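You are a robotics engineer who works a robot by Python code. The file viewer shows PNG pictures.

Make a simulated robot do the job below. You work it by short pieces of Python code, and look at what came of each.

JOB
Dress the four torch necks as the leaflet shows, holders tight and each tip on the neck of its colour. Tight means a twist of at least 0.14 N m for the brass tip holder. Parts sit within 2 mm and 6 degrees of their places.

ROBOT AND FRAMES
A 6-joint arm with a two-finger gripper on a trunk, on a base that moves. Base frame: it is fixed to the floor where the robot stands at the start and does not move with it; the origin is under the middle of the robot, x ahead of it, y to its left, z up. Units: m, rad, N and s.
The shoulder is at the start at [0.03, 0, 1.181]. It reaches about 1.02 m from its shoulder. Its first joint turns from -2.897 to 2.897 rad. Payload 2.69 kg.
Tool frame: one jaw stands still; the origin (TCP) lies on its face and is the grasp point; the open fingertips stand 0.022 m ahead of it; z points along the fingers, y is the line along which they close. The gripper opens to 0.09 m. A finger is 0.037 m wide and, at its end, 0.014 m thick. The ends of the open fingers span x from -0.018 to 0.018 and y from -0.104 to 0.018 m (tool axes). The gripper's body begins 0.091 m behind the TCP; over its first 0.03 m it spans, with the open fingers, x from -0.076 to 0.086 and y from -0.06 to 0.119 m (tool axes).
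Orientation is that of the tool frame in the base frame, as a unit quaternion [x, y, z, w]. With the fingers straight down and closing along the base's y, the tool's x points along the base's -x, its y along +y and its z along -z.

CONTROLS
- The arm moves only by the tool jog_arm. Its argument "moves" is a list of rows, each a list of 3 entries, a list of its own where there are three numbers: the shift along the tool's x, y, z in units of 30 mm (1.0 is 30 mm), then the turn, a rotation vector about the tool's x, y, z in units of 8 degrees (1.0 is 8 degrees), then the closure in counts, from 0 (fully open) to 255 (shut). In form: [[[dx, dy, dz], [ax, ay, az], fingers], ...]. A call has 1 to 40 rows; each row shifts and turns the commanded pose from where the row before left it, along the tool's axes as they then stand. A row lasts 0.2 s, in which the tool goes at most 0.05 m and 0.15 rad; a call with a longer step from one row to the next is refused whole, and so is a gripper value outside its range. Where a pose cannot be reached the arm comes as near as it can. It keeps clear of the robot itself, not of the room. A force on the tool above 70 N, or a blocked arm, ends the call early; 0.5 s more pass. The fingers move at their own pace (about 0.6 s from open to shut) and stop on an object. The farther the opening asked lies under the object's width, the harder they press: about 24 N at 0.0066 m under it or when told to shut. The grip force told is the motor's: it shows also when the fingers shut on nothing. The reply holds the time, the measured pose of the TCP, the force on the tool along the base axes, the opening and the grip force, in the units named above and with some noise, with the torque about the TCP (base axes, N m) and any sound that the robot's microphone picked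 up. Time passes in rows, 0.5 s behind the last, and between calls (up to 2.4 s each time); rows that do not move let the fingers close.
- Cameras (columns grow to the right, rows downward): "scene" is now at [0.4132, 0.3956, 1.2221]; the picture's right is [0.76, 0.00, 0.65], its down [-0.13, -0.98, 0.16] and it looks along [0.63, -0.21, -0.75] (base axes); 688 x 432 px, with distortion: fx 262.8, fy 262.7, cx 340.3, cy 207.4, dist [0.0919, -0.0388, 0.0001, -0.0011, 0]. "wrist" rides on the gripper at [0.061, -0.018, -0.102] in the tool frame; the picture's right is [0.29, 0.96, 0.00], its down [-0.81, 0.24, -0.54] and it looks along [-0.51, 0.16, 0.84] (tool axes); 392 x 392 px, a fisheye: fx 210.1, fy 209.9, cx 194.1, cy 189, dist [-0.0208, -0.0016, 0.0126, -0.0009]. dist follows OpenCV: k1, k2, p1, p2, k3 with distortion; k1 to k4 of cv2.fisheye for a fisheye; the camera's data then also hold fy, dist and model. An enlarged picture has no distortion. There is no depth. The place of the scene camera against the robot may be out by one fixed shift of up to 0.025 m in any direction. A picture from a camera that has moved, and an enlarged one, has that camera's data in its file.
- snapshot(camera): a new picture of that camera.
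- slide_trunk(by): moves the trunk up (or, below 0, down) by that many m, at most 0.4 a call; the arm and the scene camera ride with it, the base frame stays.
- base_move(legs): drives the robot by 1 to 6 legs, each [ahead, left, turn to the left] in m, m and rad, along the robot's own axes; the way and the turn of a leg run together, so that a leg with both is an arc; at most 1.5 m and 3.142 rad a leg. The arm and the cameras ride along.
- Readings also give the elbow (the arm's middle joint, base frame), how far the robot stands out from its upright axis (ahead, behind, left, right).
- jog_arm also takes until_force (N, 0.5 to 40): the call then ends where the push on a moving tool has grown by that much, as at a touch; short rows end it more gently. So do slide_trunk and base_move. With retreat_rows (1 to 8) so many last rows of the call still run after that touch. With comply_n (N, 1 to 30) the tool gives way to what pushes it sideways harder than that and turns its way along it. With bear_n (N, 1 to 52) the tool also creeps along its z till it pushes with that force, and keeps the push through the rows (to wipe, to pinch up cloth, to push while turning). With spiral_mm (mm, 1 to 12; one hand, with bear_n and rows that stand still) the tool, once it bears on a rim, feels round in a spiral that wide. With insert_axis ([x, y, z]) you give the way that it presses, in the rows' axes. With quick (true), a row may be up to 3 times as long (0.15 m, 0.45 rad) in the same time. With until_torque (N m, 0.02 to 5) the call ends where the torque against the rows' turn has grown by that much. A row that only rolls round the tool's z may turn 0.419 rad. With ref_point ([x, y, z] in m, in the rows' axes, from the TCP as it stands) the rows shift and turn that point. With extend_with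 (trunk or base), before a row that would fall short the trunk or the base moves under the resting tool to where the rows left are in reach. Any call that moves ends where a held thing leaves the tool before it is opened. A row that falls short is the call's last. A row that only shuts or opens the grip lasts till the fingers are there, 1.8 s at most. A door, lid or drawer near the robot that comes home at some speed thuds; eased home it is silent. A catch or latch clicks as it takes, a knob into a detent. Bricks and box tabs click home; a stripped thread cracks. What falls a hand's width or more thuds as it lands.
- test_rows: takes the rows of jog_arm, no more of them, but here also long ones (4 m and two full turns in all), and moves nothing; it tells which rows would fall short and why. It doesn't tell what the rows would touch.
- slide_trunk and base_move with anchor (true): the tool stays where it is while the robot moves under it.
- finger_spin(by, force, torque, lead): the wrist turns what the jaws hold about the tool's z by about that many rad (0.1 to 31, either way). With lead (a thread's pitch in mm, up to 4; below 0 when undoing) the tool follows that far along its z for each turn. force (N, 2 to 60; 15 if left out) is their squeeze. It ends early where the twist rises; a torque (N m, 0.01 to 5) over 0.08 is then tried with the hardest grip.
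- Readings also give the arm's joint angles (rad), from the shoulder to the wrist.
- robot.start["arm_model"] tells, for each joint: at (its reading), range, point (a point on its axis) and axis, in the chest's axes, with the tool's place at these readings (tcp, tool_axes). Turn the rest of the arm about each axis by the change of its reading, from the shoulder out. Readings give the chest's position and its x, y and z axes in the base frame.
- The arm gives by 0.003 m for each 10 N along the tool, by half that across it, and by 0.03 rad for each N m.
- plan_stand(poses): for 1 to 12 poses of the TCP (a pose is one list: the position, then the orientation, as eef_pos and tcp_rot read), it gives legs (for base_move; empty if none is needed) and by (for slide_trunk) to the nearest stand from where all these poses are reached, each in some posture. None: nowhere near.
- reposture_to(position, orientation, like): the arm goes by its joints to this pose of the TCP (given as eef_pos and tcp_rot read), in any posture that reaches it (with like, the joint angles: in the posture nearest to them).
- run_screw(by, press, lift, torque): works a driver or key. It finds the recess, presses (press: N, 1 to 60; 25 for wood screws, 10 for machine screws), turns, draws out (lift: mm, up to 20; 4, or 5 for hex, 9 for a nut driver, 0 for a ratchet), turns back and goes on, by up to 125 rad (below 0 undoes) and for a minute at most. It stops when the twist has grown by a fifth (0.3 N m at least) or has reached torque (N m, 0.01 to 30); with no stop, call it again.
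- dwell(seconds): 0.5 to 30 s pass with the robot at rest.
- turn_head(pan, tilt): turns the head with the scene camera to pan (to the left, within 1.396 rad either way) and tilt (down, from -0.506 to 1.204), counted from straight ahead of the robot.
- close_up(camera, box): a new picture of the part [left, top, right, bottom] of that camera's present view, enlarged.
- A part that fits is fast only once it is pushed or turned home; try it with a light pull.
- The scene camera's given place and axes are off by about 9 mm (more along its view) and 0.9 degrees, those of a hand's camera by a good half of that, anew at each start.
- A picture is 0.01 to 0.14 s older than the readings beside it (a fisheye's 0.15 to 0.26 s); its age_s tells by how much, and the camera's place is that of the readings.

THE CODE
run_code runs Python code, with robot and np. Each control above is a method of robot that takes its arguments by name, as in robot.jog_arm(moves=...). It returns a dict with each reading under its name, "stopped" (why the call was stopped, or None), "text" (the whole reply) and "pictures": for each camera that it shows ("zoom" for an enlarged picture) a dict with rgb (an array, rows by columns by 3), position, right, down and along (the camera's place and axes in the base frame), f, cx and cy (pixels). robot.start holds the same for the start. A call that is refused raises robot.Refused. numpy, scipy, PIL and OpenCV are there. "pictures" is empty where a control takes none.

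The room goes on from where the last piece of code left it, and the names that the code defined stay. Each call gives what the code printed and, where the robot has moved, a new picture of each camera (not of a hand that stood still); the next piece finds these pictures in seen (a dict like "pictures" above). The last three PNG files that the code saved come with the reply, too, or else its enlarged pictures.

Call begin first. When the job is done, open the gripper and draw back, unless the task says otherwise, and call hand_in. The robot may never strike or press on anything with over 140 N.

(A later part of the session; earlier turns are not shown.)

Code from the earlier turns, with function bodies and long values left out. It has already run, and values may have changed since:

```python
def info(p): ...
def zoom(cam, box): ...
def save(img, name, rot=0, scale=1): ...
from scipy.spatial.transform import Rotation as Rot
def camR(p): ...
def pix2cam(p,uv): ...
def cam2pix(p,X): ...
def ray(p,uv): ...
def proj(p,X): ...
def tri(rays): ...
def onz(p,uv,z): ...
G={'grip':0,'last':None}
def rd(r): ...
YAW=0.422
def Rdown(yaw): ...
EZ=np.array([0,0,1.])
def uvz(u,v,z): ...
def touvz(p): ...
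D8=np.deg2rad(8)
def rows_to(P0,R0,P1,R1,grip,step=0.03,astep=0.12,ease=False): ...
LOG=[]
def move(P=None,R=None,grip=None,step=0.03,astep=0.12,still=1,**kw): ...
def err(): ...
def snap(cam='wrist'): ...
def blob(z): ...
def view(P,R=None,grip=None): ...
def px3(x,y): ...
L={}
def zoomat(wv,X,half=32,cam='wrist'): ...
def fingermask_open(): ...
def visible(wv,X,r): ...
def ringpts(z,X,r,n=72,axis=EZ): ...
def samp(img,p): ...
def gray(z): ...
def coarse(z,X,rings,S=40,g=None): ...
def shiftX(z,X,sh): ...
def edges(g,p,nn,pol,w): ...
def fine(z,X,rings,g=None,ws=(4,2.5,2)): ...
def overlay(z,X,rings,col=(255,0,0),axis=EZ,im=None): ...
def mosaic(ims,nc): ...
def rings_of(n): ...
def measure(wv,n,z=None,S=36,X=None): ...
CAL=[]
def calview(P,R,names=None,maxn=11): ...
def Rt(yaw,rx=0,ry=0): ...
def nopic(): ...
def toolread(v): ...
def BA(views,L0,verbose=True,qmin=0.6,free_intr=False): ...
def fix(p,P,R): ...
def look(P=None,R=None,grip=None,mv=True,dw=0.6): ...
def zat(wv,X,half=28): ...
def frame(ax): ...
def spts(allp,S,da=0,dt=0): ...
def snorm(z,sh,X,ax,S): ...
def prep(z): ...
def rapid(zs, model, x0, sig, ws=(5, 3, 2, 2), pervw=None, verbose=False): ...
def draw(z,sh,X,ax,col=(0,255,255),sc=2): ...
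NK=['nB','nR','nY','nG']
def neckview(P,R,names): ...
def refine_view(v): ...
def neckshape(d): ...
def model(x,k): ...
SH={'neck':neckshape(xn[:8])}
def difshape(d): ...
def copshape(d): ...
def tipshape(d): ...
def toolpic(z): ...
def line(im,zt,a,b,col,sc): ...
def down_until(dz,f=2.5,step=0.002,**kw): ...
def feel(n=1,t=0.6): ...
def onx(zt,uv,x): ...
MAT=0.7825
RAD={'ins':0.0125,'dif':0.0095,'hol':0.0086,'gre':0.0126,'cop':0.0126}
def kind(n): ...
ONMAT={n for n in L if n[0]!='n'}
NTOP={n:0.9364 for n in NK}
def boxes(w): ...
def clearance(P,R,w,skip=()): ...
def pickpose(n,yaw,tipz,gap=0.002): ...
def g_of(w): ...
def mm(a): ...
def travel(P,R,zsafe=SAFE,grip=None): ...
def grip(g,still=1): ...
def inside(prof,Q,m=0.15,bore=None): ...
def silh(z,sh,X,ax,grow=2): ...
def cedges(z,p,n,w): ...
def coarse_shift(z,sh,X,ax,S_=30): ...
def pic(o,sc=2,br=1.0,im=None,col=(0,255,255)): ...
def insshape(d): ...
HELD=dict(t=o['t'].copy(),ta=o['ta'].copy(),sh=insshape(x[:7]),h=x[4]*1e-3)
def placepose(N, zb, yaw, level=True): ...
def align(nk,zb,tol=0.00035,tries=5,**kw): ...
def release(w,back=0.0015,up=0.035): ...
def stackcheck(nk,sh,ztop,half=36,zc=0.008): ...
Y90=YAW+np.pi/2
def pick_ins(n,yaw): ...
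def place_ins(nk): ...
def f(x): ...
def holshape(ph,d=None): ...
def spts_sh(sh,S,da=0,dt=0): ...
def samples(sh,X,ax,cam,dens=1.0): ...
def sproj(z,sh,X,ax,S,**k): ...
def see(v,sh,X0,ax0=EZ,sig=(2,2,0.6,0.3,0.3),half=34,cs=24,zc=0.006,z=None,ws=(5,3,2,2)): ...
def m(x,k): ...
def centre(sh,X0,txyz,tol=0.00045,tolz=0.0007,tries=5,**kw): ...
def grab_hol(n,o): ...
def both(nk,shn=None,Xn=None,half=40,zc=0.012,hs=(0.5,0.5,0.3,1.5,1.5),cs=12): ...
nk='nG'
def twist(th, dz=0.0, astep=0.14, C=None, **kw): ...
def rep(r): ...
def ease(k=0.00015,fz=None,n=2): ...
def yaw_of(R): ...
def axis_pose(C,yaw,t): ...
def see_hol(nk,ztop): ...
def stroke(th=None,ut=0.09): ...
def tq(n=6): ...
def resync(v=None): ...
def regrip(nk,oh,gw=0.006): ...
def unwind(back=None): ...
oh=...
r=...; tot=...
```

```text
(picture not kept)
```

```python
v=look(mv=False); G['P']=v['P'].copy(); G['R']=Rdown(yaw_of(v['R']))
move(G['P']-[0,0,0.001]); print(tq(3),G['last']['gripper_width'])
def holphase():
    v=look(mv=False); o=see(v,SH['hol'],v['P']+v['R']@HELD['t'],sig=(1,1,1,1,1),half=28,zc=0.013,cs=8); return o['sh']['ph'],mm(o['t']),yaw_of(v['R'])
print(holphase())
for i in range(8):
    r=twist(0.04,0,astep=0.02); T,f=tq(4); print(i,'T',round(T,3),f.round(1),r['gripper_width'],r['grasp_force'],r['joint angles'][6],r['stopped'])
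    if T>0.19 or r['stopped']: break
print(holphase()); nopic()
```

```text
(0.05718763403869166, array([-0.5333, -1.3367,  3.0033])) 0.0092
(np.float64(0.5504076333642668), array([ 0.49, -5.63,  8.83]), np.float64(0.04609631102394654))
0 T 0.027 [-0.2 -1.3  3.2] 0.0086 24.2 0.115 None
1 T 0.056 [ 0.3 -1.5  3.6] 0.0086 23.9 0.155 None
2 T 0.025 [-0.1  0.4  2.1] 0.0083 23.7 0.188 None
3 T 0.005 [0.1 1.  0.9] 0.0 18.5 0.204 stopped in row 2: the held thing left the tool; the commanded pose is now the measured one
(np.float64(0.39269908169872414), array([ 0.33, -6.36,  8.  ]), np.float64(-0.07872529446442661))
at 588 s; pictures: scene, wrist, a.png
```

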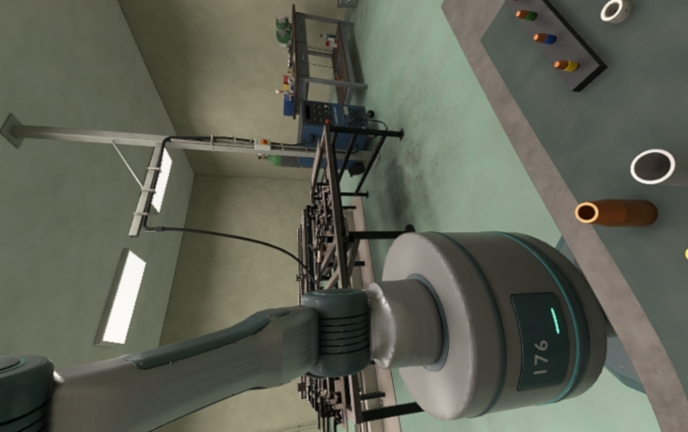

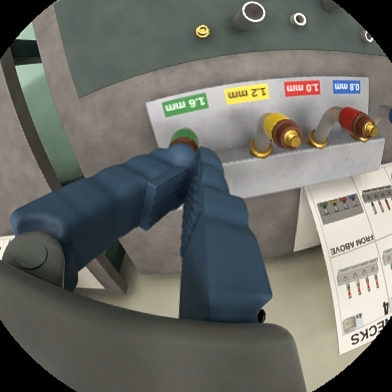

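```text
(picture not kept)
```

```python
v=look(mv=False); G['P']=v['P'].copy(); G['R']=Rdown(yaw_of(v['R']))
move(G['P']+[0,0,0.008],step=0.003); grip(g_of(0.021))
v,oh,on=see_hol(nk,0.9532)
move(G['P']+[0,0,0.03])
def sync(tol=0.0015):
    v=look(mv=False); d=v['P']-G['P']
    if np.abs(d).max()>tol: G['P']=G['P']+np.where(np.abs(d)>tol*0.7,d*0.8,0); print('  sync',mm(d))
    return v
sync()
N=L['nY']; res=[]
travel(N+Rdown(Y90)[:,1]*0.02+[0,0,0.03],Rdown(Y90),zsafe=1.0)
for w_,ys in [(0.019,[0.019,0.026]),(0.009,[0.0125,0.018])]:
    r=grip(g_of(w_)); wr=r['gripper_width']
    for y in ys:
        move(N+Rdown(Y90)[:,1]*y+[0,0,0.026],step=0.006); move(G['P']-[0,0,0.004])
        r=down_until(0.018,2.0,0.001); v=look(mv=False)
        t=v['R'].T@(N-v['P']); print('w',wr,'y',y,bool(r['stopped']),'neck top in tool',mm(t),G['last']['mean force'],v['w'])
        move(G['P']+[0,0,0.012],step=0.006)
nopic()
```

```text
holder t [ 0.18 -5.9  16.71] top-neck [ 0.12  0.06 17.23] abs z 953.65 tilt% [ 0.1 -0. ] q 0.79 1.0 ph 0.51
  sync [-1.38  1.76  0.2 ]
w 0.0185 y 0.019 True neck top in tool [ -1.16 -17.11  14.73] [0.61, -0.22, 1.52] 0.0188
w 0.0185 y 0.026 True neck top in tool [  0.09 -23.96  16.37] [0.08, 0.06, 1.28] 0.0184
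w 0.0092 y 0.0125 True neck top in tool [  0.1  -11.2   12.74] [-0.02, -0.46, 1.4] 0.0088
w 0.0092 y 0.018 True neck top in tool [ -1.45 -15.88  12.81] [0.01, -0.7, 0.84] 0.0089
at 623 s; pictures: scene, wrist, a.png
```

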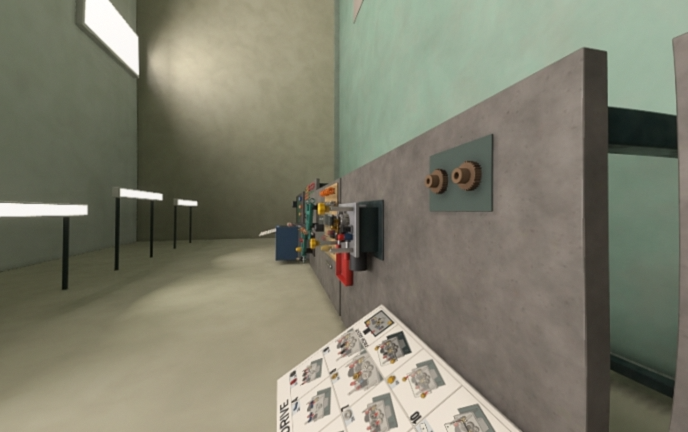

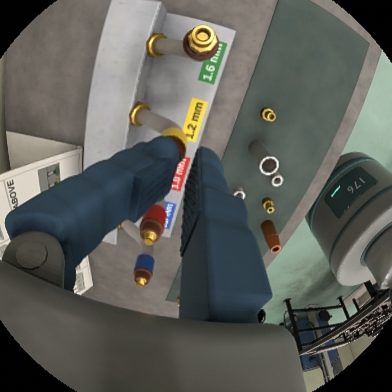

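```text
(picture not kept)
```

```python
move(G['P']+[0,0,0.04]); v=sync(); print(mm(v['P']-G['P']))
z0=v['P'][2]
for i in range(3):
    r=robot.jog_arm(moves=[[[0,0,0.0011],[0,0,0],G['grip']]]*40); G['P']=G['P']-[0,0,0.00132]
v=look(mv=False); print('tiny rows',mm(v['P'][2]-z0),mm(v['P']-G['P']))
C=G['P']+G['R']@np.array([0,-0.006,0.009])
for i in range(2):
    r=twist(3.0,0.002,C=C,until_torque=0.09); r=twist(-3.0,0,C=C)
    v=look(mv=False); print('twist',mm(v['P']-G['P']),(Rot.from_matrix(v['R']@G['R'].T).as_rotvec()*1000).round(1))
nopic()
```

```text
[1.35 0.19 1.44]
tiny rows 0.05 [1.4  0.24 5.45]
twist [ 1.65 -1.07  3.56] [ 0.6 -4.5 -2.6]
twist [ 3.21 -3.39  4.79] [ 1.7 -4.  -1.8]
at 670 s; pictures: scene, wrist, a.png
```

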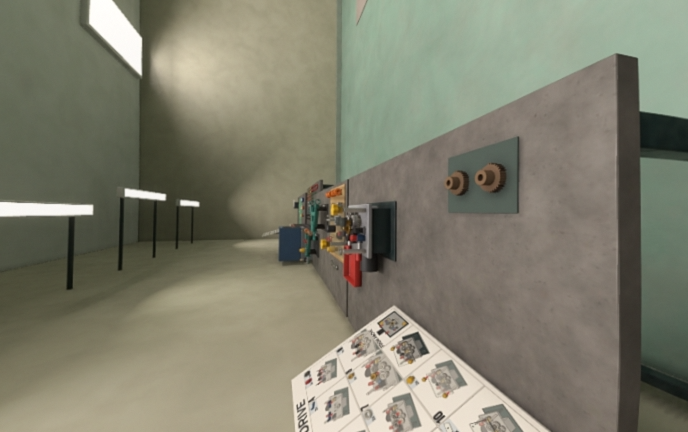

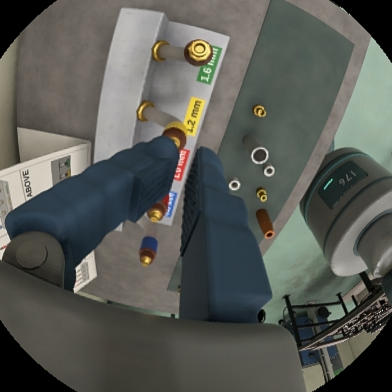

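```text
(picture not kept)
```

```python
v=look(mv=False); G['P']=v['P'].copy()
for val in [0.0016,0.002,0.003,0.0045,0.006,0.014]:
    z0=v['P'].copy(); r=robot.jog_arm(moves=[[[0,0,-val],[0,0,0],G['grip']]]*40); v=look(mv=False)
    print(val,'expected',val*30*40,'got',mm(v['P']-z0))
for val in [0.001,0.004,0.014]:
    R0=v['R']; r=robot.jog_arm(moves=[[[0,0,0],[0,0,val],G['grip']]]*40); v=look(mv=False)
    print(val,'expected mrad',round(val*D8*40*1000,1),'got',(Rot.from_matrix(R0.T@v['R']).as_rotvec()*1000).round(1))
G['P']=v['P'].copy(); G['R']=v['R'].copy(); nopic()
```

```text
0.0016 expected 1.92 got [0. 0. 0.]
0.002 expected 2.4 got [-0.7   0.75  2.9 ]
0.003 expected 3.5999999999999996 got [0.09 0.63 4.98]
0.0045 expected 5.3999999999999995 got [-0.53  0.4   3.06]
0.006 expected 7.199999999999999 got [ 0.3  -0.62  7.7 ]
0.014 expected 16.8 got [ 0.32  0.02 16.58]
0.001 expected mrad 5.6 got [ 0.   0.1 -1.3]
0.004 expected mrad 22.3 got [ 4.9  0.8 26.9]
0.014 expected mrad 78.2 got [-1.4  2.8 70.6]
at 749 s; pictures: scene, wrist, a.png
```

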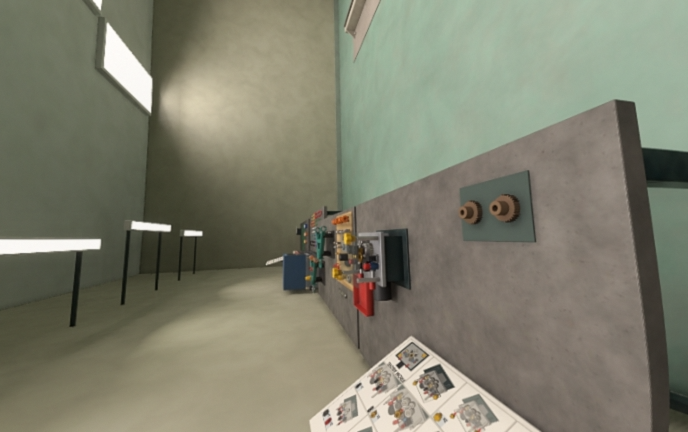

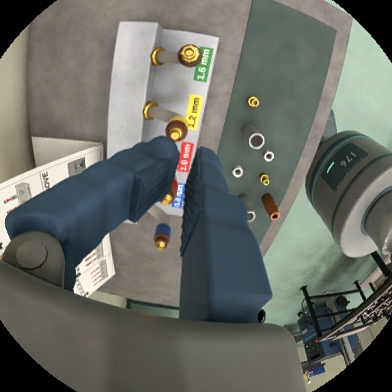

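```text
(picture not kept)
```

```python
def rows_from(poses,grip=None):
    g=int(G['grip'] if grip is None else grip); P,R=G['P'].copy(),G['R'].copy(); rows=[]; out=[]
    for Pb,Rb in poses:
        d=np.round(R.T@(Pb-P)/1e-4)*1e-4; a=np.round(Rot.from_matrix(R.T@Rb).as_rotvec()/5e-4)*5e-4
        rows.append([(d/0.03).tolist(),(a/D8).tolist(),g]); P=P+R@d; R=R@Rot.from_rotvec(a).as_matrix(); out.append((P.copy(),R.copy()))
    return rows,out
def run(poses,**kw):
    while poses:
        rows,out=rows_from(poses[:40]); poses=poses[40:]
        r=robot.jog_arm(moves=rows,**kw); G['last']=r
        if r['stopped']:
            e=np.array(r['eef_pos']); Rm=Rot.from_quat(r['tcp_rot']).as_matrix()
            if 'measured one' in r['stopped']: G['P'],G['R']=e,Rm
            else:
                Ps=np.array([G['P']]+[o[0] for o in out]); d=Ps[-1]-Ps[0]; Ln=np.linalg.norm(d)
                if Ln>1e-6: s=np.clip((e-Ps[0])@d/Ln**2,0,1); G['P']=Ps[0]+d*s
            return r
        G['P'],G['R']=out[-1]
    return r
def move(P=None,R=None,grip=None,step=0.03,astep=0.12,still=1,**kw):
    P0,R0=G['P'].copy(),G['R'].copy(); P=P0 if P is None else np.array(P,float); R=R0 if R is None else R
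    if grip is not None: G['grip']=int(grip)
    rv=Rot.from_matrix(R0.T@R).as_rotvec(); n=max(1,int(np.ceil(max(np.linalg.norm(P-P0)/step,np.linalg.norm(rv)/astep)-1e-9)))
    w=np.ones(n)
    if n>1 and not kw: w=np.r_[0.4,w,0.4]
    s=np.cumsum(w)/w.sum()
    poses=[(P0+(P-P0)*x,R0@Rot.from_rotvec(rv*x).as_matrix()) for x in s]; poses+=[poses[-1]]*still
    r=run(poses,**kw)
    if r['stopped']:
        if not kw: print('STOPPED:',r['stopped']); raise RuntimeError(r['stopped'])
    else: LOG.append((P.copy(),R.copy(),np.array(r['eef_pos'])-P,Rot.from_matrix(Rot.from_quat(r['tcp_rot']).as_matrix()@R.T).as_rotvec()))
    return r
def down_until(dz,f=2.5,step=0.002,**kw): return move(G['P']-[0,0,dz],step=step,still=0,until_force=f,**kw)
def twist(th,dz=0.0,astep=0.14,C=None,**kw):
    P0,R0=G['P'].copy(),G['R'].copy()
    C=P0+R0@(HELD['t']-HELD['ta']*HELD['h']*0.5) if C is None else C
    def at(s):
        Q=Rot.from_euler('z',-th*s).as_matrix(); return C+Q@(P0-C)-[0,0,dz*s],Q@R0
    n=int(np.ceil(abs(th)/astep-1e-9)); r=run([at((i+1)/n) for i in range(n)],**kw); s=1.0
    if r['stopped']:
        ss=np.linspace(0,1,2001); s=ss[np.argmin([np.linalg.norm(at(x)[1]-G['R']) for x in ss])]
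    r['turned']=th*s; return r
PHI=0.16
def Rlean(yaw,phi=PHI): return Rdown(yaw)@Rot.from_rotvec([-phi,0,0]).as_matrix()
def yaw_of(R): return np.arctan2(-R[1,0],-R[0,0])
def flat_yaw(ph,near): return near+((ph+np.pi/8-near+np.pi/8)%(np.pi/4)-np.pi/8)
def lean_pose(X,yaw,gap,zt=0.0015): R=Rlean(yaw); return X-R@np.array([0,-0.0059-gap,zt]),R
nk='nG'; X=np.r_[L[nk][:2],0.9536]; yaw=flat_yaw(0.51,Y90); print(yaw)
P,R=lean_pose(X,yaw,0.004); travel(P+[0,0,0.025],R,zsafe=1.01,grip=g_of(0.025)); v=sync(); print(err())
v,oh,on=see_hol(nk,0.9536); print(oh['ta'],(oh['sh']['ph']+np.pi/8-yaw_of(v['R'])+np.pi/8)%(np.pi/4)-np.pi/8)
e=oh['t']-R.T@(X-P); move(G['P']+G['R']@e,step=0.004,still=0,until_force=4); print(G['last']['stopped'])
v,oh,on=see_hol(nk,0.9536); print(G['last']['mean force'])
save(pic(on,im=pic(oh,2,1.2),col=(255,0,255)),'a.png')
```

```text
1.6880972450961724
(array([ 1. , -0.5, -1.2]), array([-0.0008,  0.0029, -0.0009]))
  holder t [ -0.51 -13.37  25.5 ] top-neck [-0.08  0.21 16.84] abs z 953.37 tilt% [-0.1  0.1] q 0.8 1.0 ph 0.51
[-0.0011  0.1616 -0.9868] 0.005543484350669425
None
  holder t [ 0.23 -9.95  1.5 ] top-neck [ 0.04  0.09 17.48] abs z 954.02 tilt% [-0.1  0.1] q 0.76 0.98 ph 0.5
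[-0.09, -0.04, 0.28]
at 755 s; pictures: scene, wrist, a.png
```

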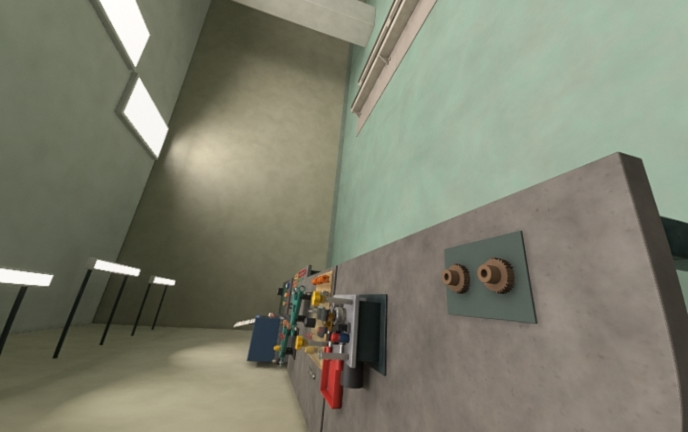

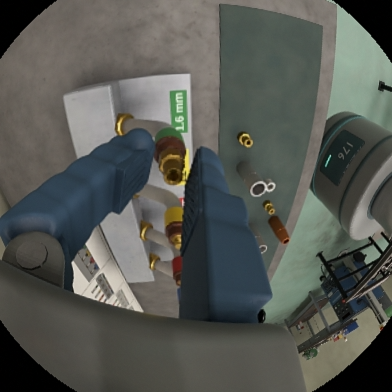

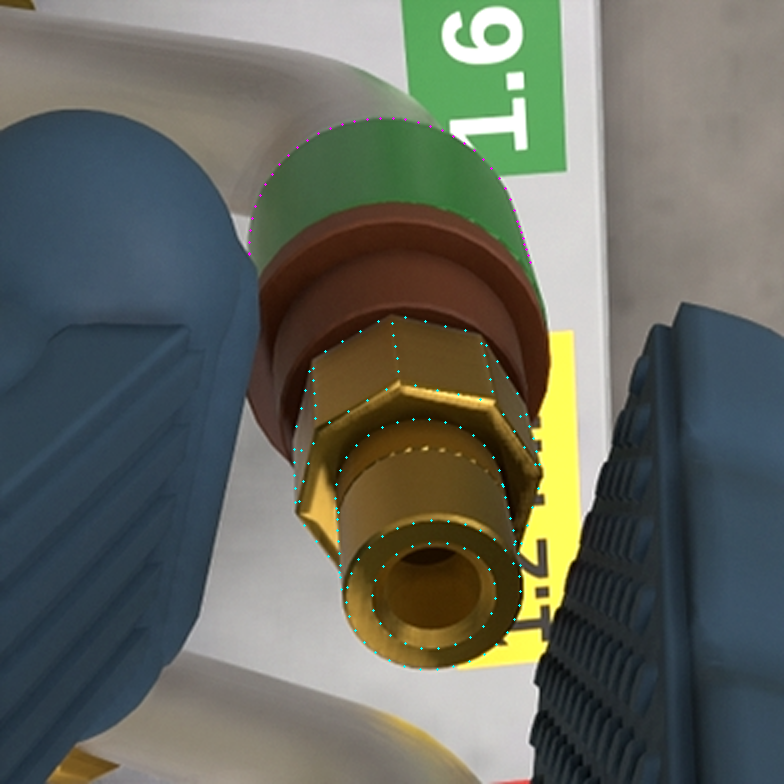

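```python
def lean_grip(oh,gw=0):
    X=oh['X']; tt=np.array([0,-0.0060,0.0015])
    move(G['P']+G['R']@(oh['t']-tt+[0,0.0004,0]),step=0.002)
    v,o=centre(SH['hol'],X,tt,tol=0.0005,tolz=0.001,tries=3,half=28,zc=0.013,cs=10)
    grip(g_of(0.018)); r=grip(g_of(gw) if gw>0 else 255)
    p,f,t=feel(1)
    if np.abs(f).max()>2: move(G['P']+f*[0.00015,0.00015,0.0002],step=0.003)
    v=look(mv=False); o=see(v,SH['hol'],X,sig=(1,1,0.6,1,1),half=28,zc=0.013,cs=8)
    print('  grip',r['gripper_width'],r['grasp_force'],'F',f.round(1),'->',G['last']['mean force'],'t',mm(o['t']),'cmd err',mm(v['P']-G['P']))
    HELD.update(t=o['t'].copy(),ta=G['R'].T@EZ,sh=SH['hol'],h=0.026)
    return o
def tq(n=6):
    p,f,t=feel(n,0.5); c=G['R']@HELD['t']
    return round(float(t[2]-(c[0]*f[1]-c[1]*f[0])),3),f.round(1)
o=lean_grip(oh); print(tq(4),o['sh']['ph'])
r=twist(1.0,0.0002,astep=0.025,until_torque=0.11); rep(r); print(tq(4))
print(holphase()); nopic()
```

```text
centre [-0.38 -6.47  1.34] q 0.66 F [-0.15, -0.11, 0.11]
  grip 0.0115 23.6 F [ 4.   0.4 -0.1] -> [2.62, -0.76, -0.01] t [-0.45 -5.36  0.93] cmd err [ 0.55 -0.41 -1.87]
(0.021, array([ 2.5, -0.7,  0.1])) 0.5034321324934975
   stopped in row 6: the torque grew by the amount asked; the commanded pose is now the measured one turned 0.12 z 0.9558 F [-0.5, 0.5, -0.2] T [0.01, 0.05, -0.05] w 0.0115 23.8 j7 -1.466 []
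(0.008, array([-1.2,  0.8,  1.1]))
(np.float64(0.4230551143490702), array([-0.87, -5.23,  1.58]), np.float64(1.5690894886637854))
at 767 s; pictures: scene, wrist, a.png
```

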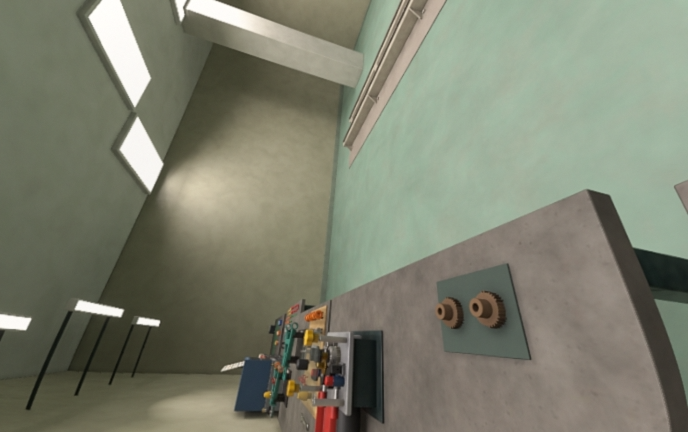

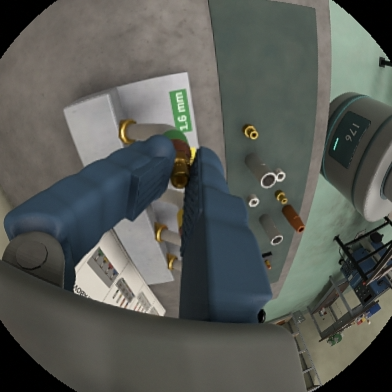

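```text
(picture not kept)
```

```python
for i in range(14):
    r=twist(0.02,0,astep=0.01); T0=r['torque'][2]; T,f=tq(4); print(i,'T first',T0,'mean',T,f,r['gripper_width'],r['joint angles'][6],r['stopped'])
    if T>0.19 or r['stopped']: break
print(holphase(),tq(6)); nopic()
```

```text
0 T first 0.13 mean 0.052 [ 1.2 -0.9  0.8] 0.0115 -1.456 None
1 T first 0.14 mean 0.047 [ 2.  -1.3  1. ] 0.0115 -1.436 None
2 T first 0.13 mean 0.043 [-0.8  0.9  0.9] 0.0115 -1.424 None
3 T first 0.09 mean 0.036 [ 1.7 -1.6  1. ] 0.0115 -1.405 None
4 T first 0.13 mean 0.051 [ 2.  -1.6  0.7] 0.0115 -1.389 None
5 T first 0.12 mean 0.046 [ 1.6 -1.6  0.5] 0.0115 -1.372 None
6 T first 0.17 mean 0.038 [-0.8  1.   0.9] 0.0115 -1.356 None
7 T first 0.13 mean 0.053 [-0.6  0.9  1.1] 0.0115 -1.335 None
8 T first 0.13 mean 0.051 [-0.3  1.2  0.9] 0.0115 -1.316 None
9 T first 0.12 mean 0.052 [-0.4  0.6  1. ] 0.0115 -1.299 None
10 T first 0.17 mean 0.07 [-0.5  1.   1. ] 0.0115 -1.281 None
11 T first 0.16 mean 0.063 [-0.6  1.   1.5] 0.0115 -1.264 None
12 T first 0.19 mean 0.041 [-0.3  0.8  1. ] 0.0115 -1.25 None
13 T first 0.16 mean 0.087 [-0.2  0.6  1. ] 0.0115 -1.23 None
(np.float64(0.17020724271155407), array([-1.07, -5.37,  1.76]), np.float64(1.2967692946193894)) (0.022, array([-0.3,  0.6,  1. ]))
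at 808 s; pictures: scene, wrist, a.png
```

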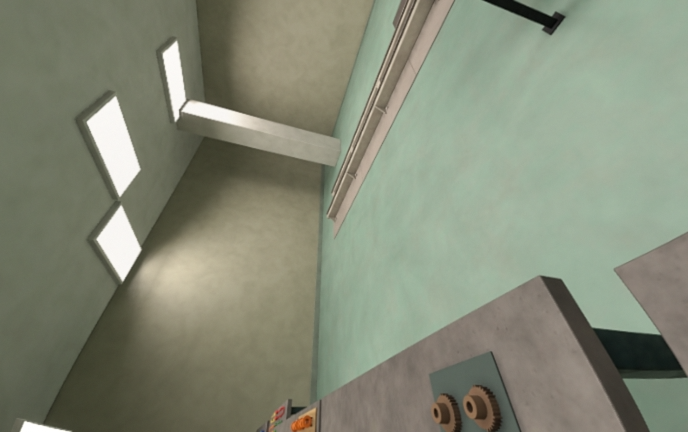

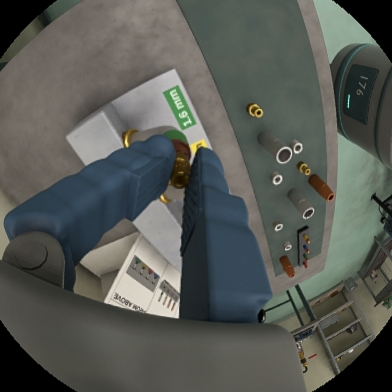

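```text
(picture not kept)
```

```python
print(tq(4))
r=twist(0.5,0,astep=0.0125,until_torque=0.2); rep(r); print(r['text'].split('\n')[-1])
print(holphase())
nopic()
```

```text
(-0.011, array([-0.1,  0.7,  1.2]))
   stopped in row 3: the torque grew by the amount asked; the commanded pose is now the measured one turned 0.01 z 0.9563 F [0.7, -0.1, 1.0] T [0.06, 0.02, -0.02] w 0.0115 23.8 j7 -1.208 []
stopped in row 3: the torque grew by the amount asked; the commanded pose is now the measured one
(np.float64(0.15503080775558403), array([-1.  , -5.27,  1.65]), np.float64(1.2761266263975517))
at 812 s; pictures: scene, wrist, a.png
```

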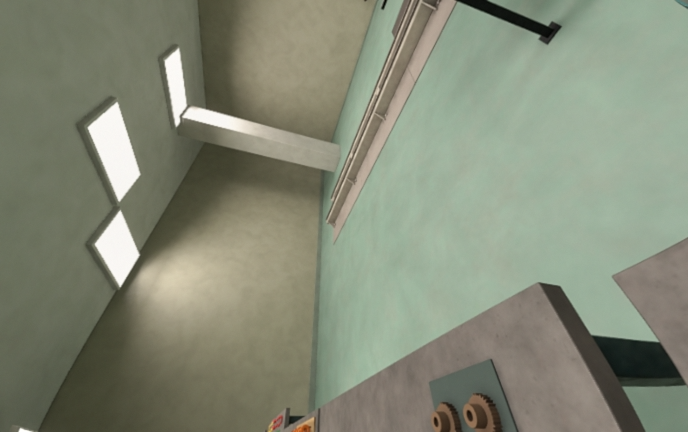

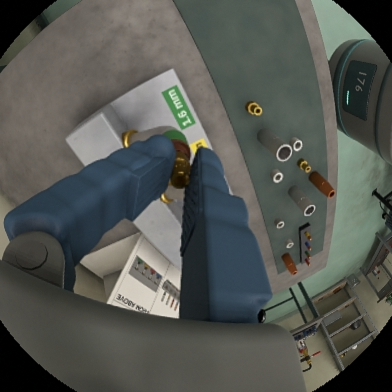

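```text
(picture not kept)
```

```python
def let_go(w=0.025,back=0.003,up=0.035):
    grip(g_of(w)); d=G['R'][:,1].copy(); d[2]=0
    move(G['P']+d*back,step=0.003); r=move(G['P']+[0,0,up],step=0.008,still=0,until_force=6)
    if r['stopped']: print('lift stopped',r['contact_force']); raise RuntimeError
let_go(); G['R']=G['R']; v=sync()
v,oh,on=see_hol(nk,0.9536); HTOP={'nG':oh['X'][2]-on['X'][2]}; NTOP['nG']=0.954
def clearance(P,R,w,skip=()):
    ob=[(n,L[n],RAD[kind(n)],MAT,L[n][2]) for n in ONMAT if n not in skip]+[(n,L[n],0.0128,0.85,NTOP[n]) for n in NK if n not in skip]
    best=(1,None,None)
    for n,X,r,z0,top in ob:
        zz=np.linspace(z0,top,14); q=(np.c_[np.full(14,X[0]),np.full(14,X[1]),zz]-P)@R
        for k,(x0,x1,y0,y1,zb) in enumerate(boxes(w)):
            dxy=np.hypot(np.maximum(np.maximum(x0-q[:,0],0),q[:,0]-x1),np.maximum(np.maximum(y0-q[:,1],0),q[:,1]-y1))-r
            dz=q[:,2]-zb; d=np.where(dz>0,np.hypot(np.maximum(dxy,0),dz),dxy).min()
            if d<best[0]: best=(round(d,4),n,k)
    return best
for n in ['holC','holB','holA']:
    print(n,[(d,)+clearance(*lean_pose(L[n],YAW+np.deg2rad(d),0.003),0.024,[n]) for d in (-45,-22,0,22,45,68,90,112,135)])
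nopic()
```

```text
holder t [ -0.86 -14.79  34.76] top-neck [ 0.04  0.24 16.87] abs z 953.36 tilt% [0.1 0.2] q 0.83 0.98 ph 0.19
holC [(-45, np.float64(-0.0128), 'nY', 5), (-22, np.float64(-0.0087), 'nR', 7), (0, np.float64(0.0065), 'grey2', 1), (22, np.float64(-0.0128), 'nG', 6), (45, np.float64(0.0029), 'grey2', 1), (68, np.float64(-0.0088), 'nY', 6), (90, np.float64(0.0133), 'nG', 6), (112, np.float64(-0.0103), 'nG', 6), (135, np.float64(-0.0038), 'nG', 6)]
holB [(-45, np.float64(0.0101), 'dif4', 2), (-22, np.float64(-0.003), 'dif4', 2), (0, np.float64(0.0005), 'dif4', 2), (22, np.float64(0.0001), 'dif4', 2), (45, np.float64(-0.0013), 'dif4', 2), (68, np.float64(0.005), 'dif3', 3), (90, np.float64(0.0045), 'dif3', 3), (112, np.float64(0.0054), 'dif3', 3), (135, np.float64(-0.0126), 'grey1', 4)]
holA [(-45, np.float64(0.0123), 'tG', 4), (-22, np.float64(-0.0083), 'cop1', 4), (0, np.float64(-0.0121), 'cop1', 4), (22, np.float64(-0.0126), 'cop1', 4), (45, np.float64(0.0072), 'cop1', 4), (68, np.float64(0.0188), 'tR', 0), (90, np.float64(0.0229), 'tR', 0), (112, np.float64(0.0186), 'tR', 0), (135, np.float64(0.0197), 'tR', 0)]
at 817 s; pictures: scene, wrist, a.png
```

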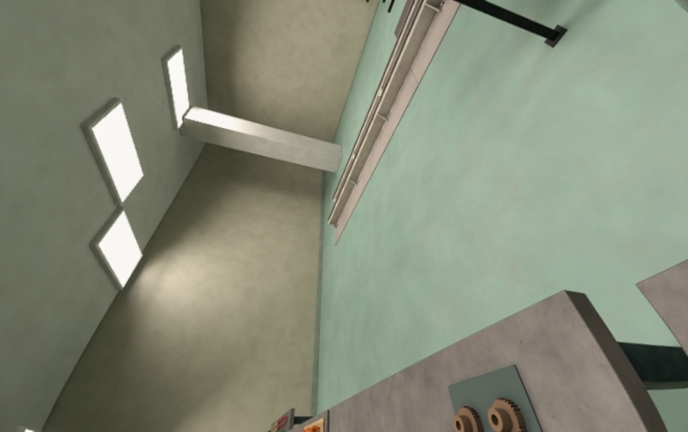

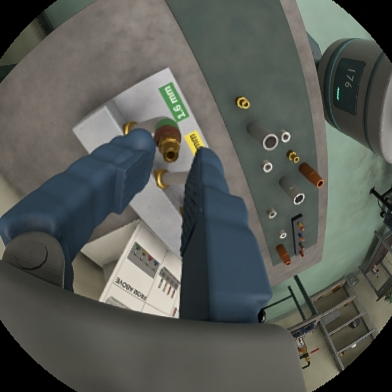

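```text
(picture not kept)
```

```python
PH={}
for n in ['holC','holB','holA']:
    c=[(ob['dist'],v_,ob) for v_ in CAL for ob in v_['obs'] if ob['n']==n and ob['q']>0.6]; c.sort(key=lambda t:t[0]); phs=[]
    for _,v_,ob in c[:3]:
        z=fix(ob['z'],v_['P'],v_['R']); z.pop('_sm',None); o=see(v_,SH['hol'],L[n],z=z,cs=10); phs.append((round(o['sh']['ph']%(np.pi/4),2),round(o['q'],2)))
    PH[n]=phs[0][0]; y=flat_yaw(PH[n],Y90); print(n,phs,round(np.rad2deg(y-YAW)),clearance(*lean_pose(L[n],y,0.003),0.024,[n]))
```

```text
holC [(np.float64(0.62), 0.81), (np.float64(0.61), 0.77), (np.float64(0.63), 0.78)] 79 (np.float64(0.0048), 'nY', 6)
holB [(np.float64(0.72), 0.84), (np.float64(0.73), 0.87), (np.float64(0.73), 0.78)] 85 (np.float64(0.0045), 'dif3', 3)
holA [(np.float64(0.78), 0.58)] 88 (np.float64(0.0229), 'tR', 0)
at 817 s; pictures: none, as the robot has not moved
```

```python
def pick_hol(n,yaw):
    P,R=lean_pose(L[n],yaw,0.003); print('clear',clearance(P,R,0.023,[n]))
    travel(P+[0,0,0.03],R,grip=g_of(0.023),zsafe=1.01); sync()
    v=look(mv=False); o=see(v,SH['hol'],L[n],half=28,zc=0.013,cs=36); print('  above',mm(o['t']),round(o['q'],2),mm(o['X']-L[n]),'flat off',round((o['sh']['ph']+np.pi/8-yaw+np.pi/8)%(np.pi/4)-np.pi/8,2)); assert np.linalg.norm(o['X']-L[n])<0.004 and o['q']>0.55
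    r=move(G['P']+G['R']@(o['t']-R.T@(L[n]-P)),step=0.004,still=0,until_force=3); assert not r['stopped']
    v,o=centre(SH['hol'],o['X'],np.array([0,-0.0063,0.0015]),tol=0.0005,tolz=0.0009,tries=4,half=28,zc=0.013,cs=12)
    grip(g_of(0.018)); r=grip(g_of(0.0075)); print('  grip',r['gripper_width'],r['grasp_force'],r['contact_force'])
    move(G['P']+[0,0,0.02],step=0.008)
    v=look(mv=False); o=see(v,SH['hol'],v['P']+v['R']@np.array([o['t'][0],-0.0056,o['t'][2]]),sig=(1,1,0.7,4,4),half=28,zc=0.013,cs=10); print('  held',mm(o['t']),o['ta'],round(o['q'],2),v['w'])
    ONMAT.discard(n); HELD.update(t=o['t'].copy(),ta=o['ta'].copy(),sh=SH['hol'],h=0.026)
    return o
o=pick_hol('holC',YAW+np.deg2rad(86)); save(pic(o,2,1.3),'a.png')
```

```text
clear (np.float64(0.0118), 'nY', 6)
  above [ -1.35 -12.91  30.23] 0.8 [-0.64  0.83  0.47] flat off -0.09
  centre [-0.37 -8.85  1.55] q 0.75 F [0.26, -0.14, 0.17]
  centre [ 0.2  -7.08  1.61] q 0.76 F [0.09, 0.34, -0.07]
  centre [ 0.22 -6.23  1.42] q 0.7 F [-0.03, -0.45, 0.11]
  grip 0.012 14.3 [-0.7, 0.6, 1.2]
  held [ 0.07 -5.18  1.49] [ 0.0134  0.176  -0.9843] 0.71 0.012
at 831 s; pictures: scene, wrist, a.png
```

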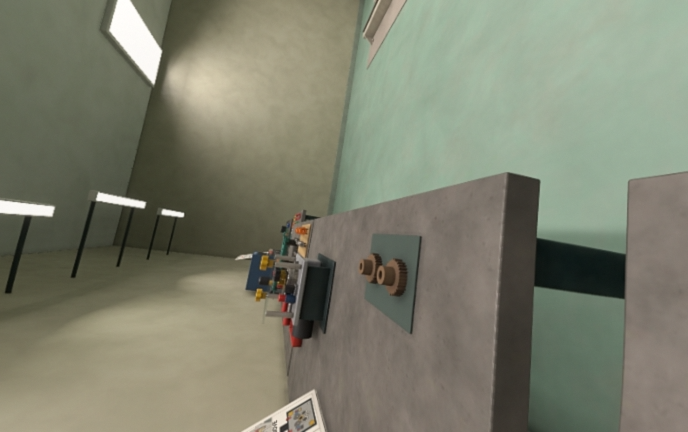

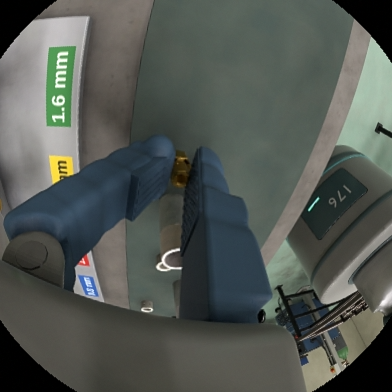

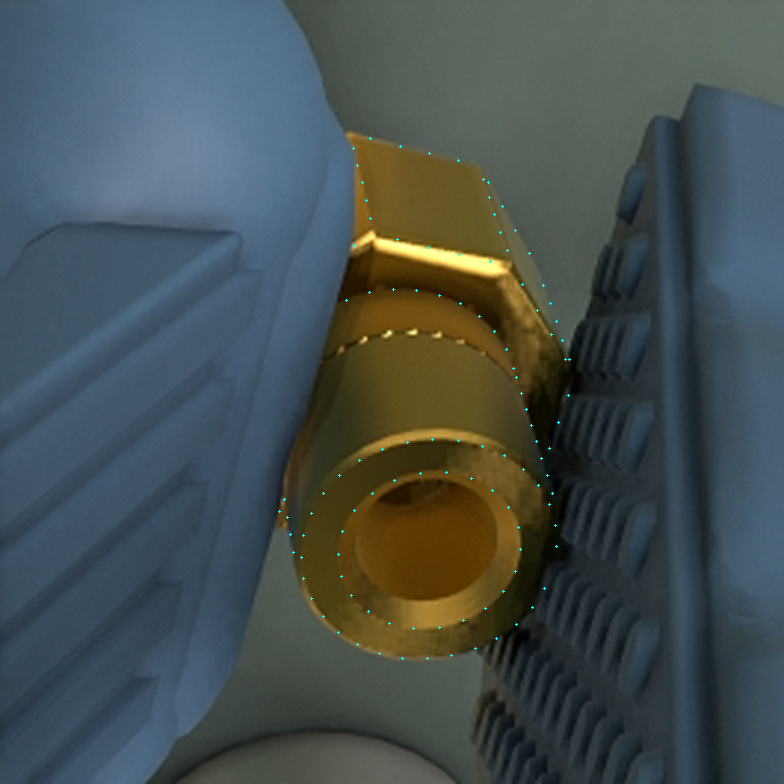

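```python
def start_hol(nk,yaw):
    P,R=placepose(L[nk],L[nk][2]+0.006,yaw); travel(P,R,zsafe=1.01); sync(); print('  j',G['last']['joint angles'])
    v,oh,on,e,hb=align(nk,0.9364+0.002,zc=0.004,tol=0.0004,tries=4); ze=v['eef'][2]
    r=down_until(0.010,2.5,0.001); zb=hb-(ze-r['eef_pos'][2]); print('  down',bool(r['stopped']),r['contact_force'],'bottom z',mm(zb))
    v,oh,on,e=both(nk,zc=0.002); print('  t',mm(oh['t']),'ax',oh['ax'].round(3),'e',mm(e),G['last']['mean force'])
    return v,oh,on,e
nk='nY'; v,oh,on,e=start_hol(nk,2.75)
save(pic(on,im=pic(oh,2,1.2),col=(255,0,255)),'a.png')
```

```text
j [-0.309, 0.534, 0.0, 1.477, -0.157, 1.229, -2.381]
  align e [-0.17 -0.1 ] bottom z 941.85 q 0.78 0.88 tilt [-1.4 -0.1] F [0.12, 0.37, -0.31]
  align e [-0.   -0.03] bottom z 938.19 q 0.77 0.85 tilt [-1.4 -0. ] F [0.23, -0.19, -0.3]
  down True [0.1, -0.4, 1.7] bottom z 933.99
  t [ 0.4  -5.26  1.64] ax [-0.     0.002  1.   ] e [0.15 0.03 2.43] [-0.3, -1.15, -0.23]
at 842 s; pictures: scene, wrist, a.png
```

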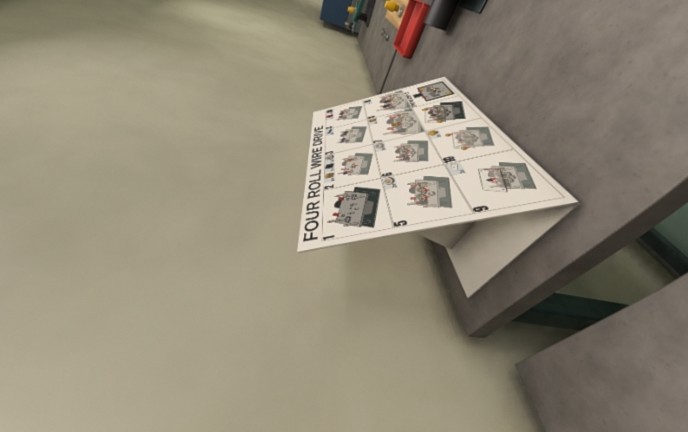

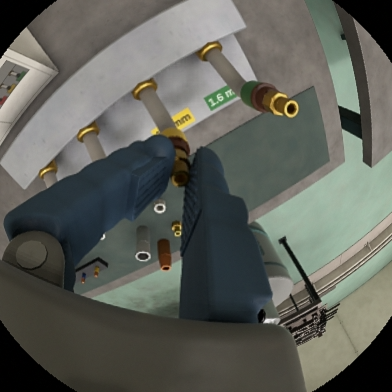

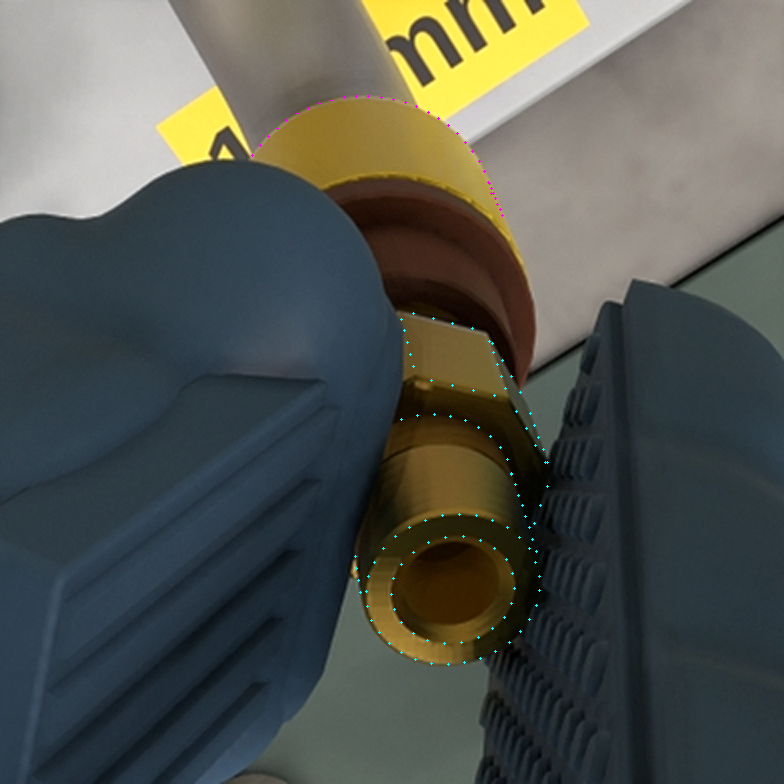

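```python
def stroke(th=None,ut=0.1,astep=0.13):
    j7=G['last']['joint angles'][6]; th=min(2.75-j7,5.5) if th is None else th
    r=twist(th,0.0015*th/2/np.pi,astep=astep,until_torque=ut); rep(r); return r
def unwind_lean(nk,ztop):
    C=G['P']+G['R']@HELD['t']; grip(g_of(0.024))
    yaw=yaw_of(G['R']); j7=G['last']['joint angles'][6]
    move(*lean_pose(C,yaw,0.0042),step=0.003,astep=0.04)
    back=np.floor((j7+2.8)/(np.pi/4))*np.pi/4
    r=twist(-back,0,C=C,until_force=8)
    assert not r['stopped'],r['stopped']
    v,oh,on=see_hol(nk,ztop)
    off=(oh['sh']['ph']+np.pi/8-yaw_of(v['R'])+np.pi/8)%(np.pi/4)-np.pi/8
    if abs(off)>0.05:
        if G['last']['joint angles'][6]-off<-2.9: off-=np.pi/4
        twist(-off,0,C=G['P']+G['R']@oh['t']); print('  flat off',round(off,2)); v,oh,on=see_hol(nk,ztop)
    return v,oh,on
def first_stroke(nk,oh):
    HELD.update(t=oh['t'].copy(),ta=G['R'].T@EZ)
    move(G['P']-[0,0,0.001]); r=stroke(); assert not r['stopped']
    p,f0,t=feel(1); move(G['P']+[0,0,0.0018],step=0.001); p,f,t=feel(1); move(G['P']-[0,0,0.0018],step=0.001); print('  pull',f0,f)
    return r,f[2]
r,fz=first_stroke(nk,oh); TURN={nk:r['turned']}
if fz<-1.5: v,oh,on=unwind_lean(nk,0.9582)
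nopic()
```

```text
None turned 5.12 z 0.9619 F [1.2, -0.3, 4.7] T [-0.04, -0.02, 0.02] w 0.0117 13.2 j7 2.791 []
  pull [1.89 0.32 3.26] [ 0.87  3.1  -4.05]
  holder t [  0.33 -10.56   1.46] top-neck [-0.56 -0.23 21.42] abs z 957.82 tilt% [-0.4 -0.2] q 0.72 0.89 ph 0.37
at 866 s; pictures: scene, wrist, a.png
```

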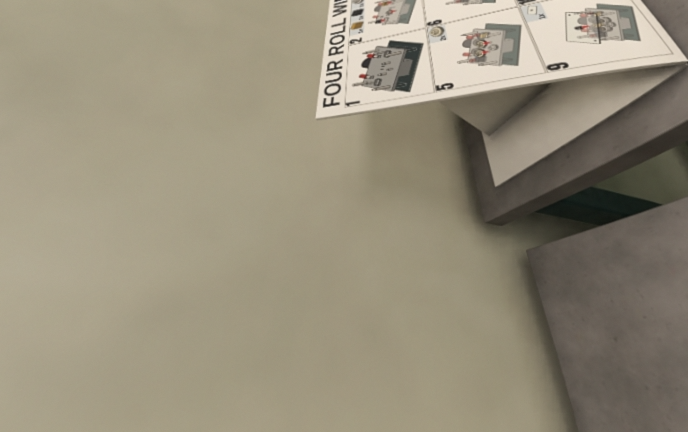

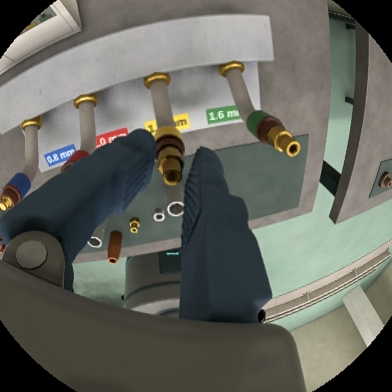

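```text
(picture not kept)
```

```python
def run_down(nk,oh,limit=22.5):
    while TURN[nk]<limit-3:
        lean_grip(oh,gw=0.0075); r=stroke(); TURN[nk]+=r['turned']
        if r['stopped']: return None
        v,oh,on=unwind_lean(nk,0.9594-TURN[nk]*0.0015/6.283)
    return oh
oh=run_down(nk,oh); print(TURN); nopic()
```

```text
centre [ 0.19 -7.35  0.78] q 0.71 F [0.03, 0.07, 0.32]
  centre [-0.26 -5.83  1.66] q 0.72 F [0.18, -0.06, -0.16]
  grip 0.0118 13.8 F [-0.4 -0.2  1.3] -> [-0.8, 0.04, 0.91] t [-0.64 -5.36  1.81] cmd err [-0.37 -0.75  0.17]
   None turned 5.48 z 0.9589 F [1.8, -1.1, 2.6] T [-0.01, -0.05, 0.02] w 0.0118 13.2 j7 2.772 []
  holder t [-0.05 -9.84  1.47] top-neck [-0.39 -0.14 20.71] abs z 957.17 tilt% [-0.4 -0.2] q 0.74 0.93 ph 0.4
  centre [-0.11 -6.37  1.47] q 0.7 F [-0.14, 0.21, 0.36]
  grip 0.012 13.8 F [ 1.8  1.8 -0. ] -> [2.1, 2.04, 0.01] t [ 0.03 -5.46  1.68] cmd err [0.01 1.23 0.71]
   None turned 5.5 z 0.959 F [2.2, 4.6, 0.1] T [-0.04, -0.04, 0.0] w 0.0116 12.9 j7 2.772 []
  holder t [  0.03 -10.95   1.55] top-neck [-0.6  -0.21 18.52] abs z 954.9 tilt% [-0.3 -0.1] q 0.76 0.87 ph 0.39
  centre [ 0.09 -6.93  1.11] q 0.7 F [-0.24, 0.22, -0.07]
  centre [ 0.4  -5.83  1.1 ] q 0.7 F [-0.53, -0.36, -0.28]
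  grip 0.0121 13.4 F [-1.3 -0.3  0.9] -> [-0.66, -0.49, 0.7] t [ 0.04 -5.42  1.41] cmd err [ 0.26  0.5  -0.2 ]
   None turned 5.49 z 0.9572 F [-1.1, 0.9, 3.7] T [0.02, -0.03, 0.0] w 0.0115 12.9 j7 2.772 []
  holder t [ 0.04 -9.86  1.11] top-neck [-0.24 -0.08 18.28] abs z 954.75 tilt% [-0.2 -0.1] q 0.72 0.94 ph 0.4
{'nY': 21.597}
at 947 s; pictures: scene, wrist, a.png
```

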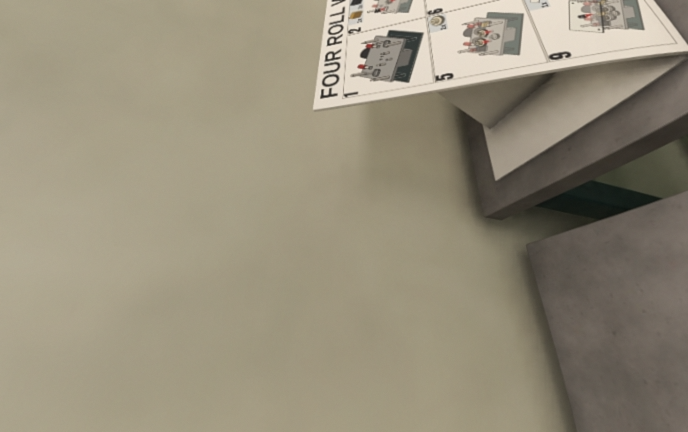

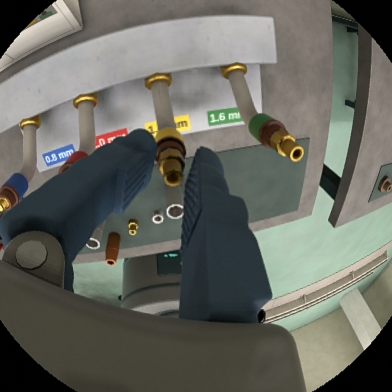

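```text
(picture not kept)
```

```python
def relevel():
    # after a torque stop the aim is the measured pose
    v=look(mv=False); G['P']=v['P'].copy(); G['R']=v['R'].copy()
def tighten(nk,oh):
    lean_grip(oh,gw=0)
    while True:
        room=2.85-G['last']['joint angles'][6]-0.5
        if room<0.3: print('  out of room'); return False
        th=min(2.0,room); r=twist(th,0.0015*th/6.283,astep=0.05,until_torque=0.1); rep(r); TURN[nk]+=r['turned']
        if r['stopped']: break
    assert 'torque grew' in r['stopped']
    relevel(); print('  seat at',TURN[nk],holphase())
    for ut in (0.15,0.2):
        print('  rest',tq(3)); r=twist(0.5,0,astep=0.0125,until_torque=ut); rep(r); TURN[nk]+=r['turned']; relevel(); print('  ',ut,holphase())
        if not r['stopped']: return False
    return True
print(tighten(nk,oh),TURN); nopic()
```

```text
centre [-0.12 -6.55  1.02] q 0.76 F [-0.06, 0.17, 0.01]
  centre [-0.32 -6.29  0.67] q 0.72 F [0.47, 0.0, -0.34]
  grip 0.0118 24.0 F [-0.1  3.2 -0.1] -> [-0.07, 3.09, 0.06] t [ 0.04 -5.36  0.32] cmd err [-0.01 -0.13 -1.3 ]
   None turned 2.0 z 0.9564 F [-0.1, 1.9, 2.1] T [0.03, 0.09, 0.01] w 0.0118 24.0 j7 -0.955 []
   stopped in row 30: the torque grew by the amount asked; the commanded pose is now the measured one turned 1.44 z 0.9552 F [-0.7, -0.7, 1.0] T [0.05, -0.05, -0.08] w 0.0118 23.3 j7 0.403 []
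  seat at 25.036 (np.float64(0.11024387059465023), array([-0.28, -5.31,  1.44]), np.float64(-0.293691652703578))
  rest (-0.008, array([-1.3, -0.7,  1. ]))
   stopped in row 9: the torque grew by the amount asked; the commanded pose is now the measured one turned 0.09 z 0.9553 F [-0.6, -0.8, 1.2] T [0.05, -0.05, -0.05] w 0.0118 23.8 j7 0.496 []
   0.15 (np.float64(0.036587791489884905), array([-0.35, -5.29,  1.52]), np.float64(-0.38511429357296006))
  rest (0.011, array([-0.6, -1.2,  1.1]))
   stopped in row 19: the torque grew by the amount asked; the commanded pose is now the measured one turned 0.22 z 0.9559 F [0.6, 1.7, 0.7] T [0.07, -0.05, -0.01] w 0.0118 23.5 j7 0.724 []
   0.2 (np.float64(0.6488573336187677), array([-0.29, -5.27,  1.3 ]), np.float64(-0.6007091235176119))
True {'nY': np.float64(25.34675)}
at 987 s; pictures: scene, wrist, a.png
```

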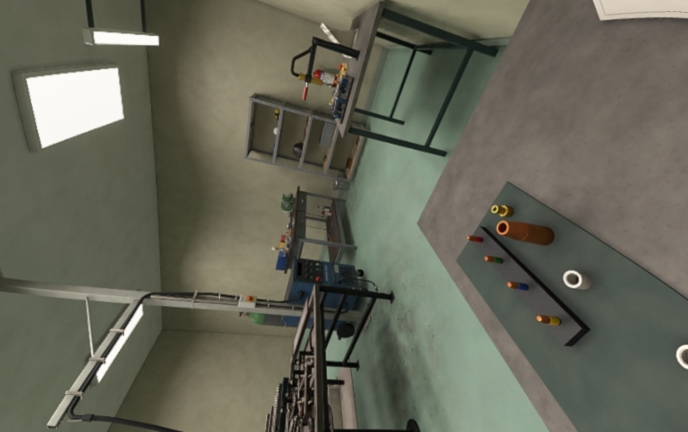

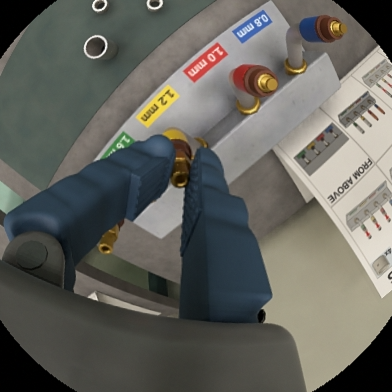

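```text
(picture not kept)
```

```python
def confirm(nk,goal=0.17,nmax=10):
    Ts=[]
    for i in range(nmax):
        r=twist(0.025,0,astep=0.0125); c=G['R']@HELD['t']; f=r['contact_force']; Ts.append(round(r['torque'][2]-(c[0]*f[1]-c[1]*f[0]),3)); TURN[nk]+=0.025
        snd=[k for k in r if 'sound' in k or 'hear' in k]
        if snd or r['stopped']: print(r['text']); break
        if len(Ts)>=3 and np.mean(Ts[-3:])>=goal: break
    print('  standing torque',Ts,TURN[nk],holphase())
confirm(nk); nopic()
```

```text
standing torque [np.float64(0.186), np.float64(0.115), np.float64(0.204), np.float64(0.204)] 25.446749999999994 (np.float64(0.5659115718229111), array([-0.35, -5.29,  1.53]), np.float64(-0.6997322827941925))
at 990 s; pictures: scene, wrist, a.png
```

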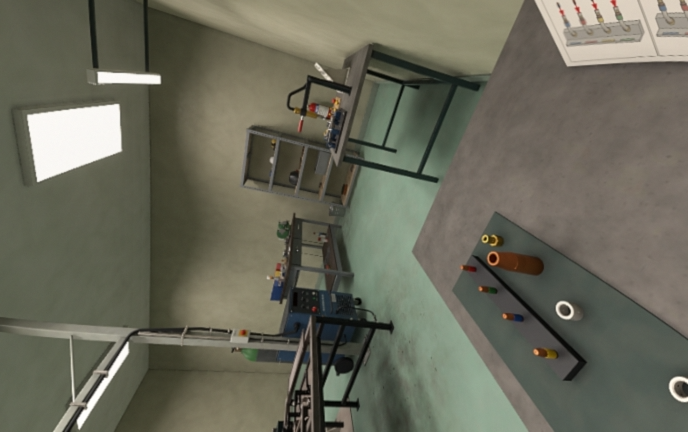

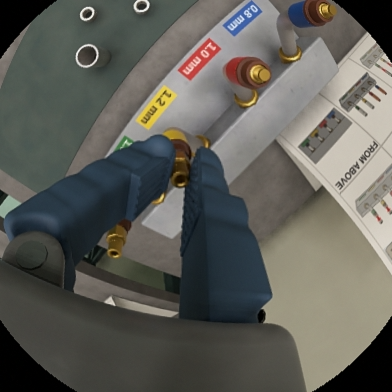

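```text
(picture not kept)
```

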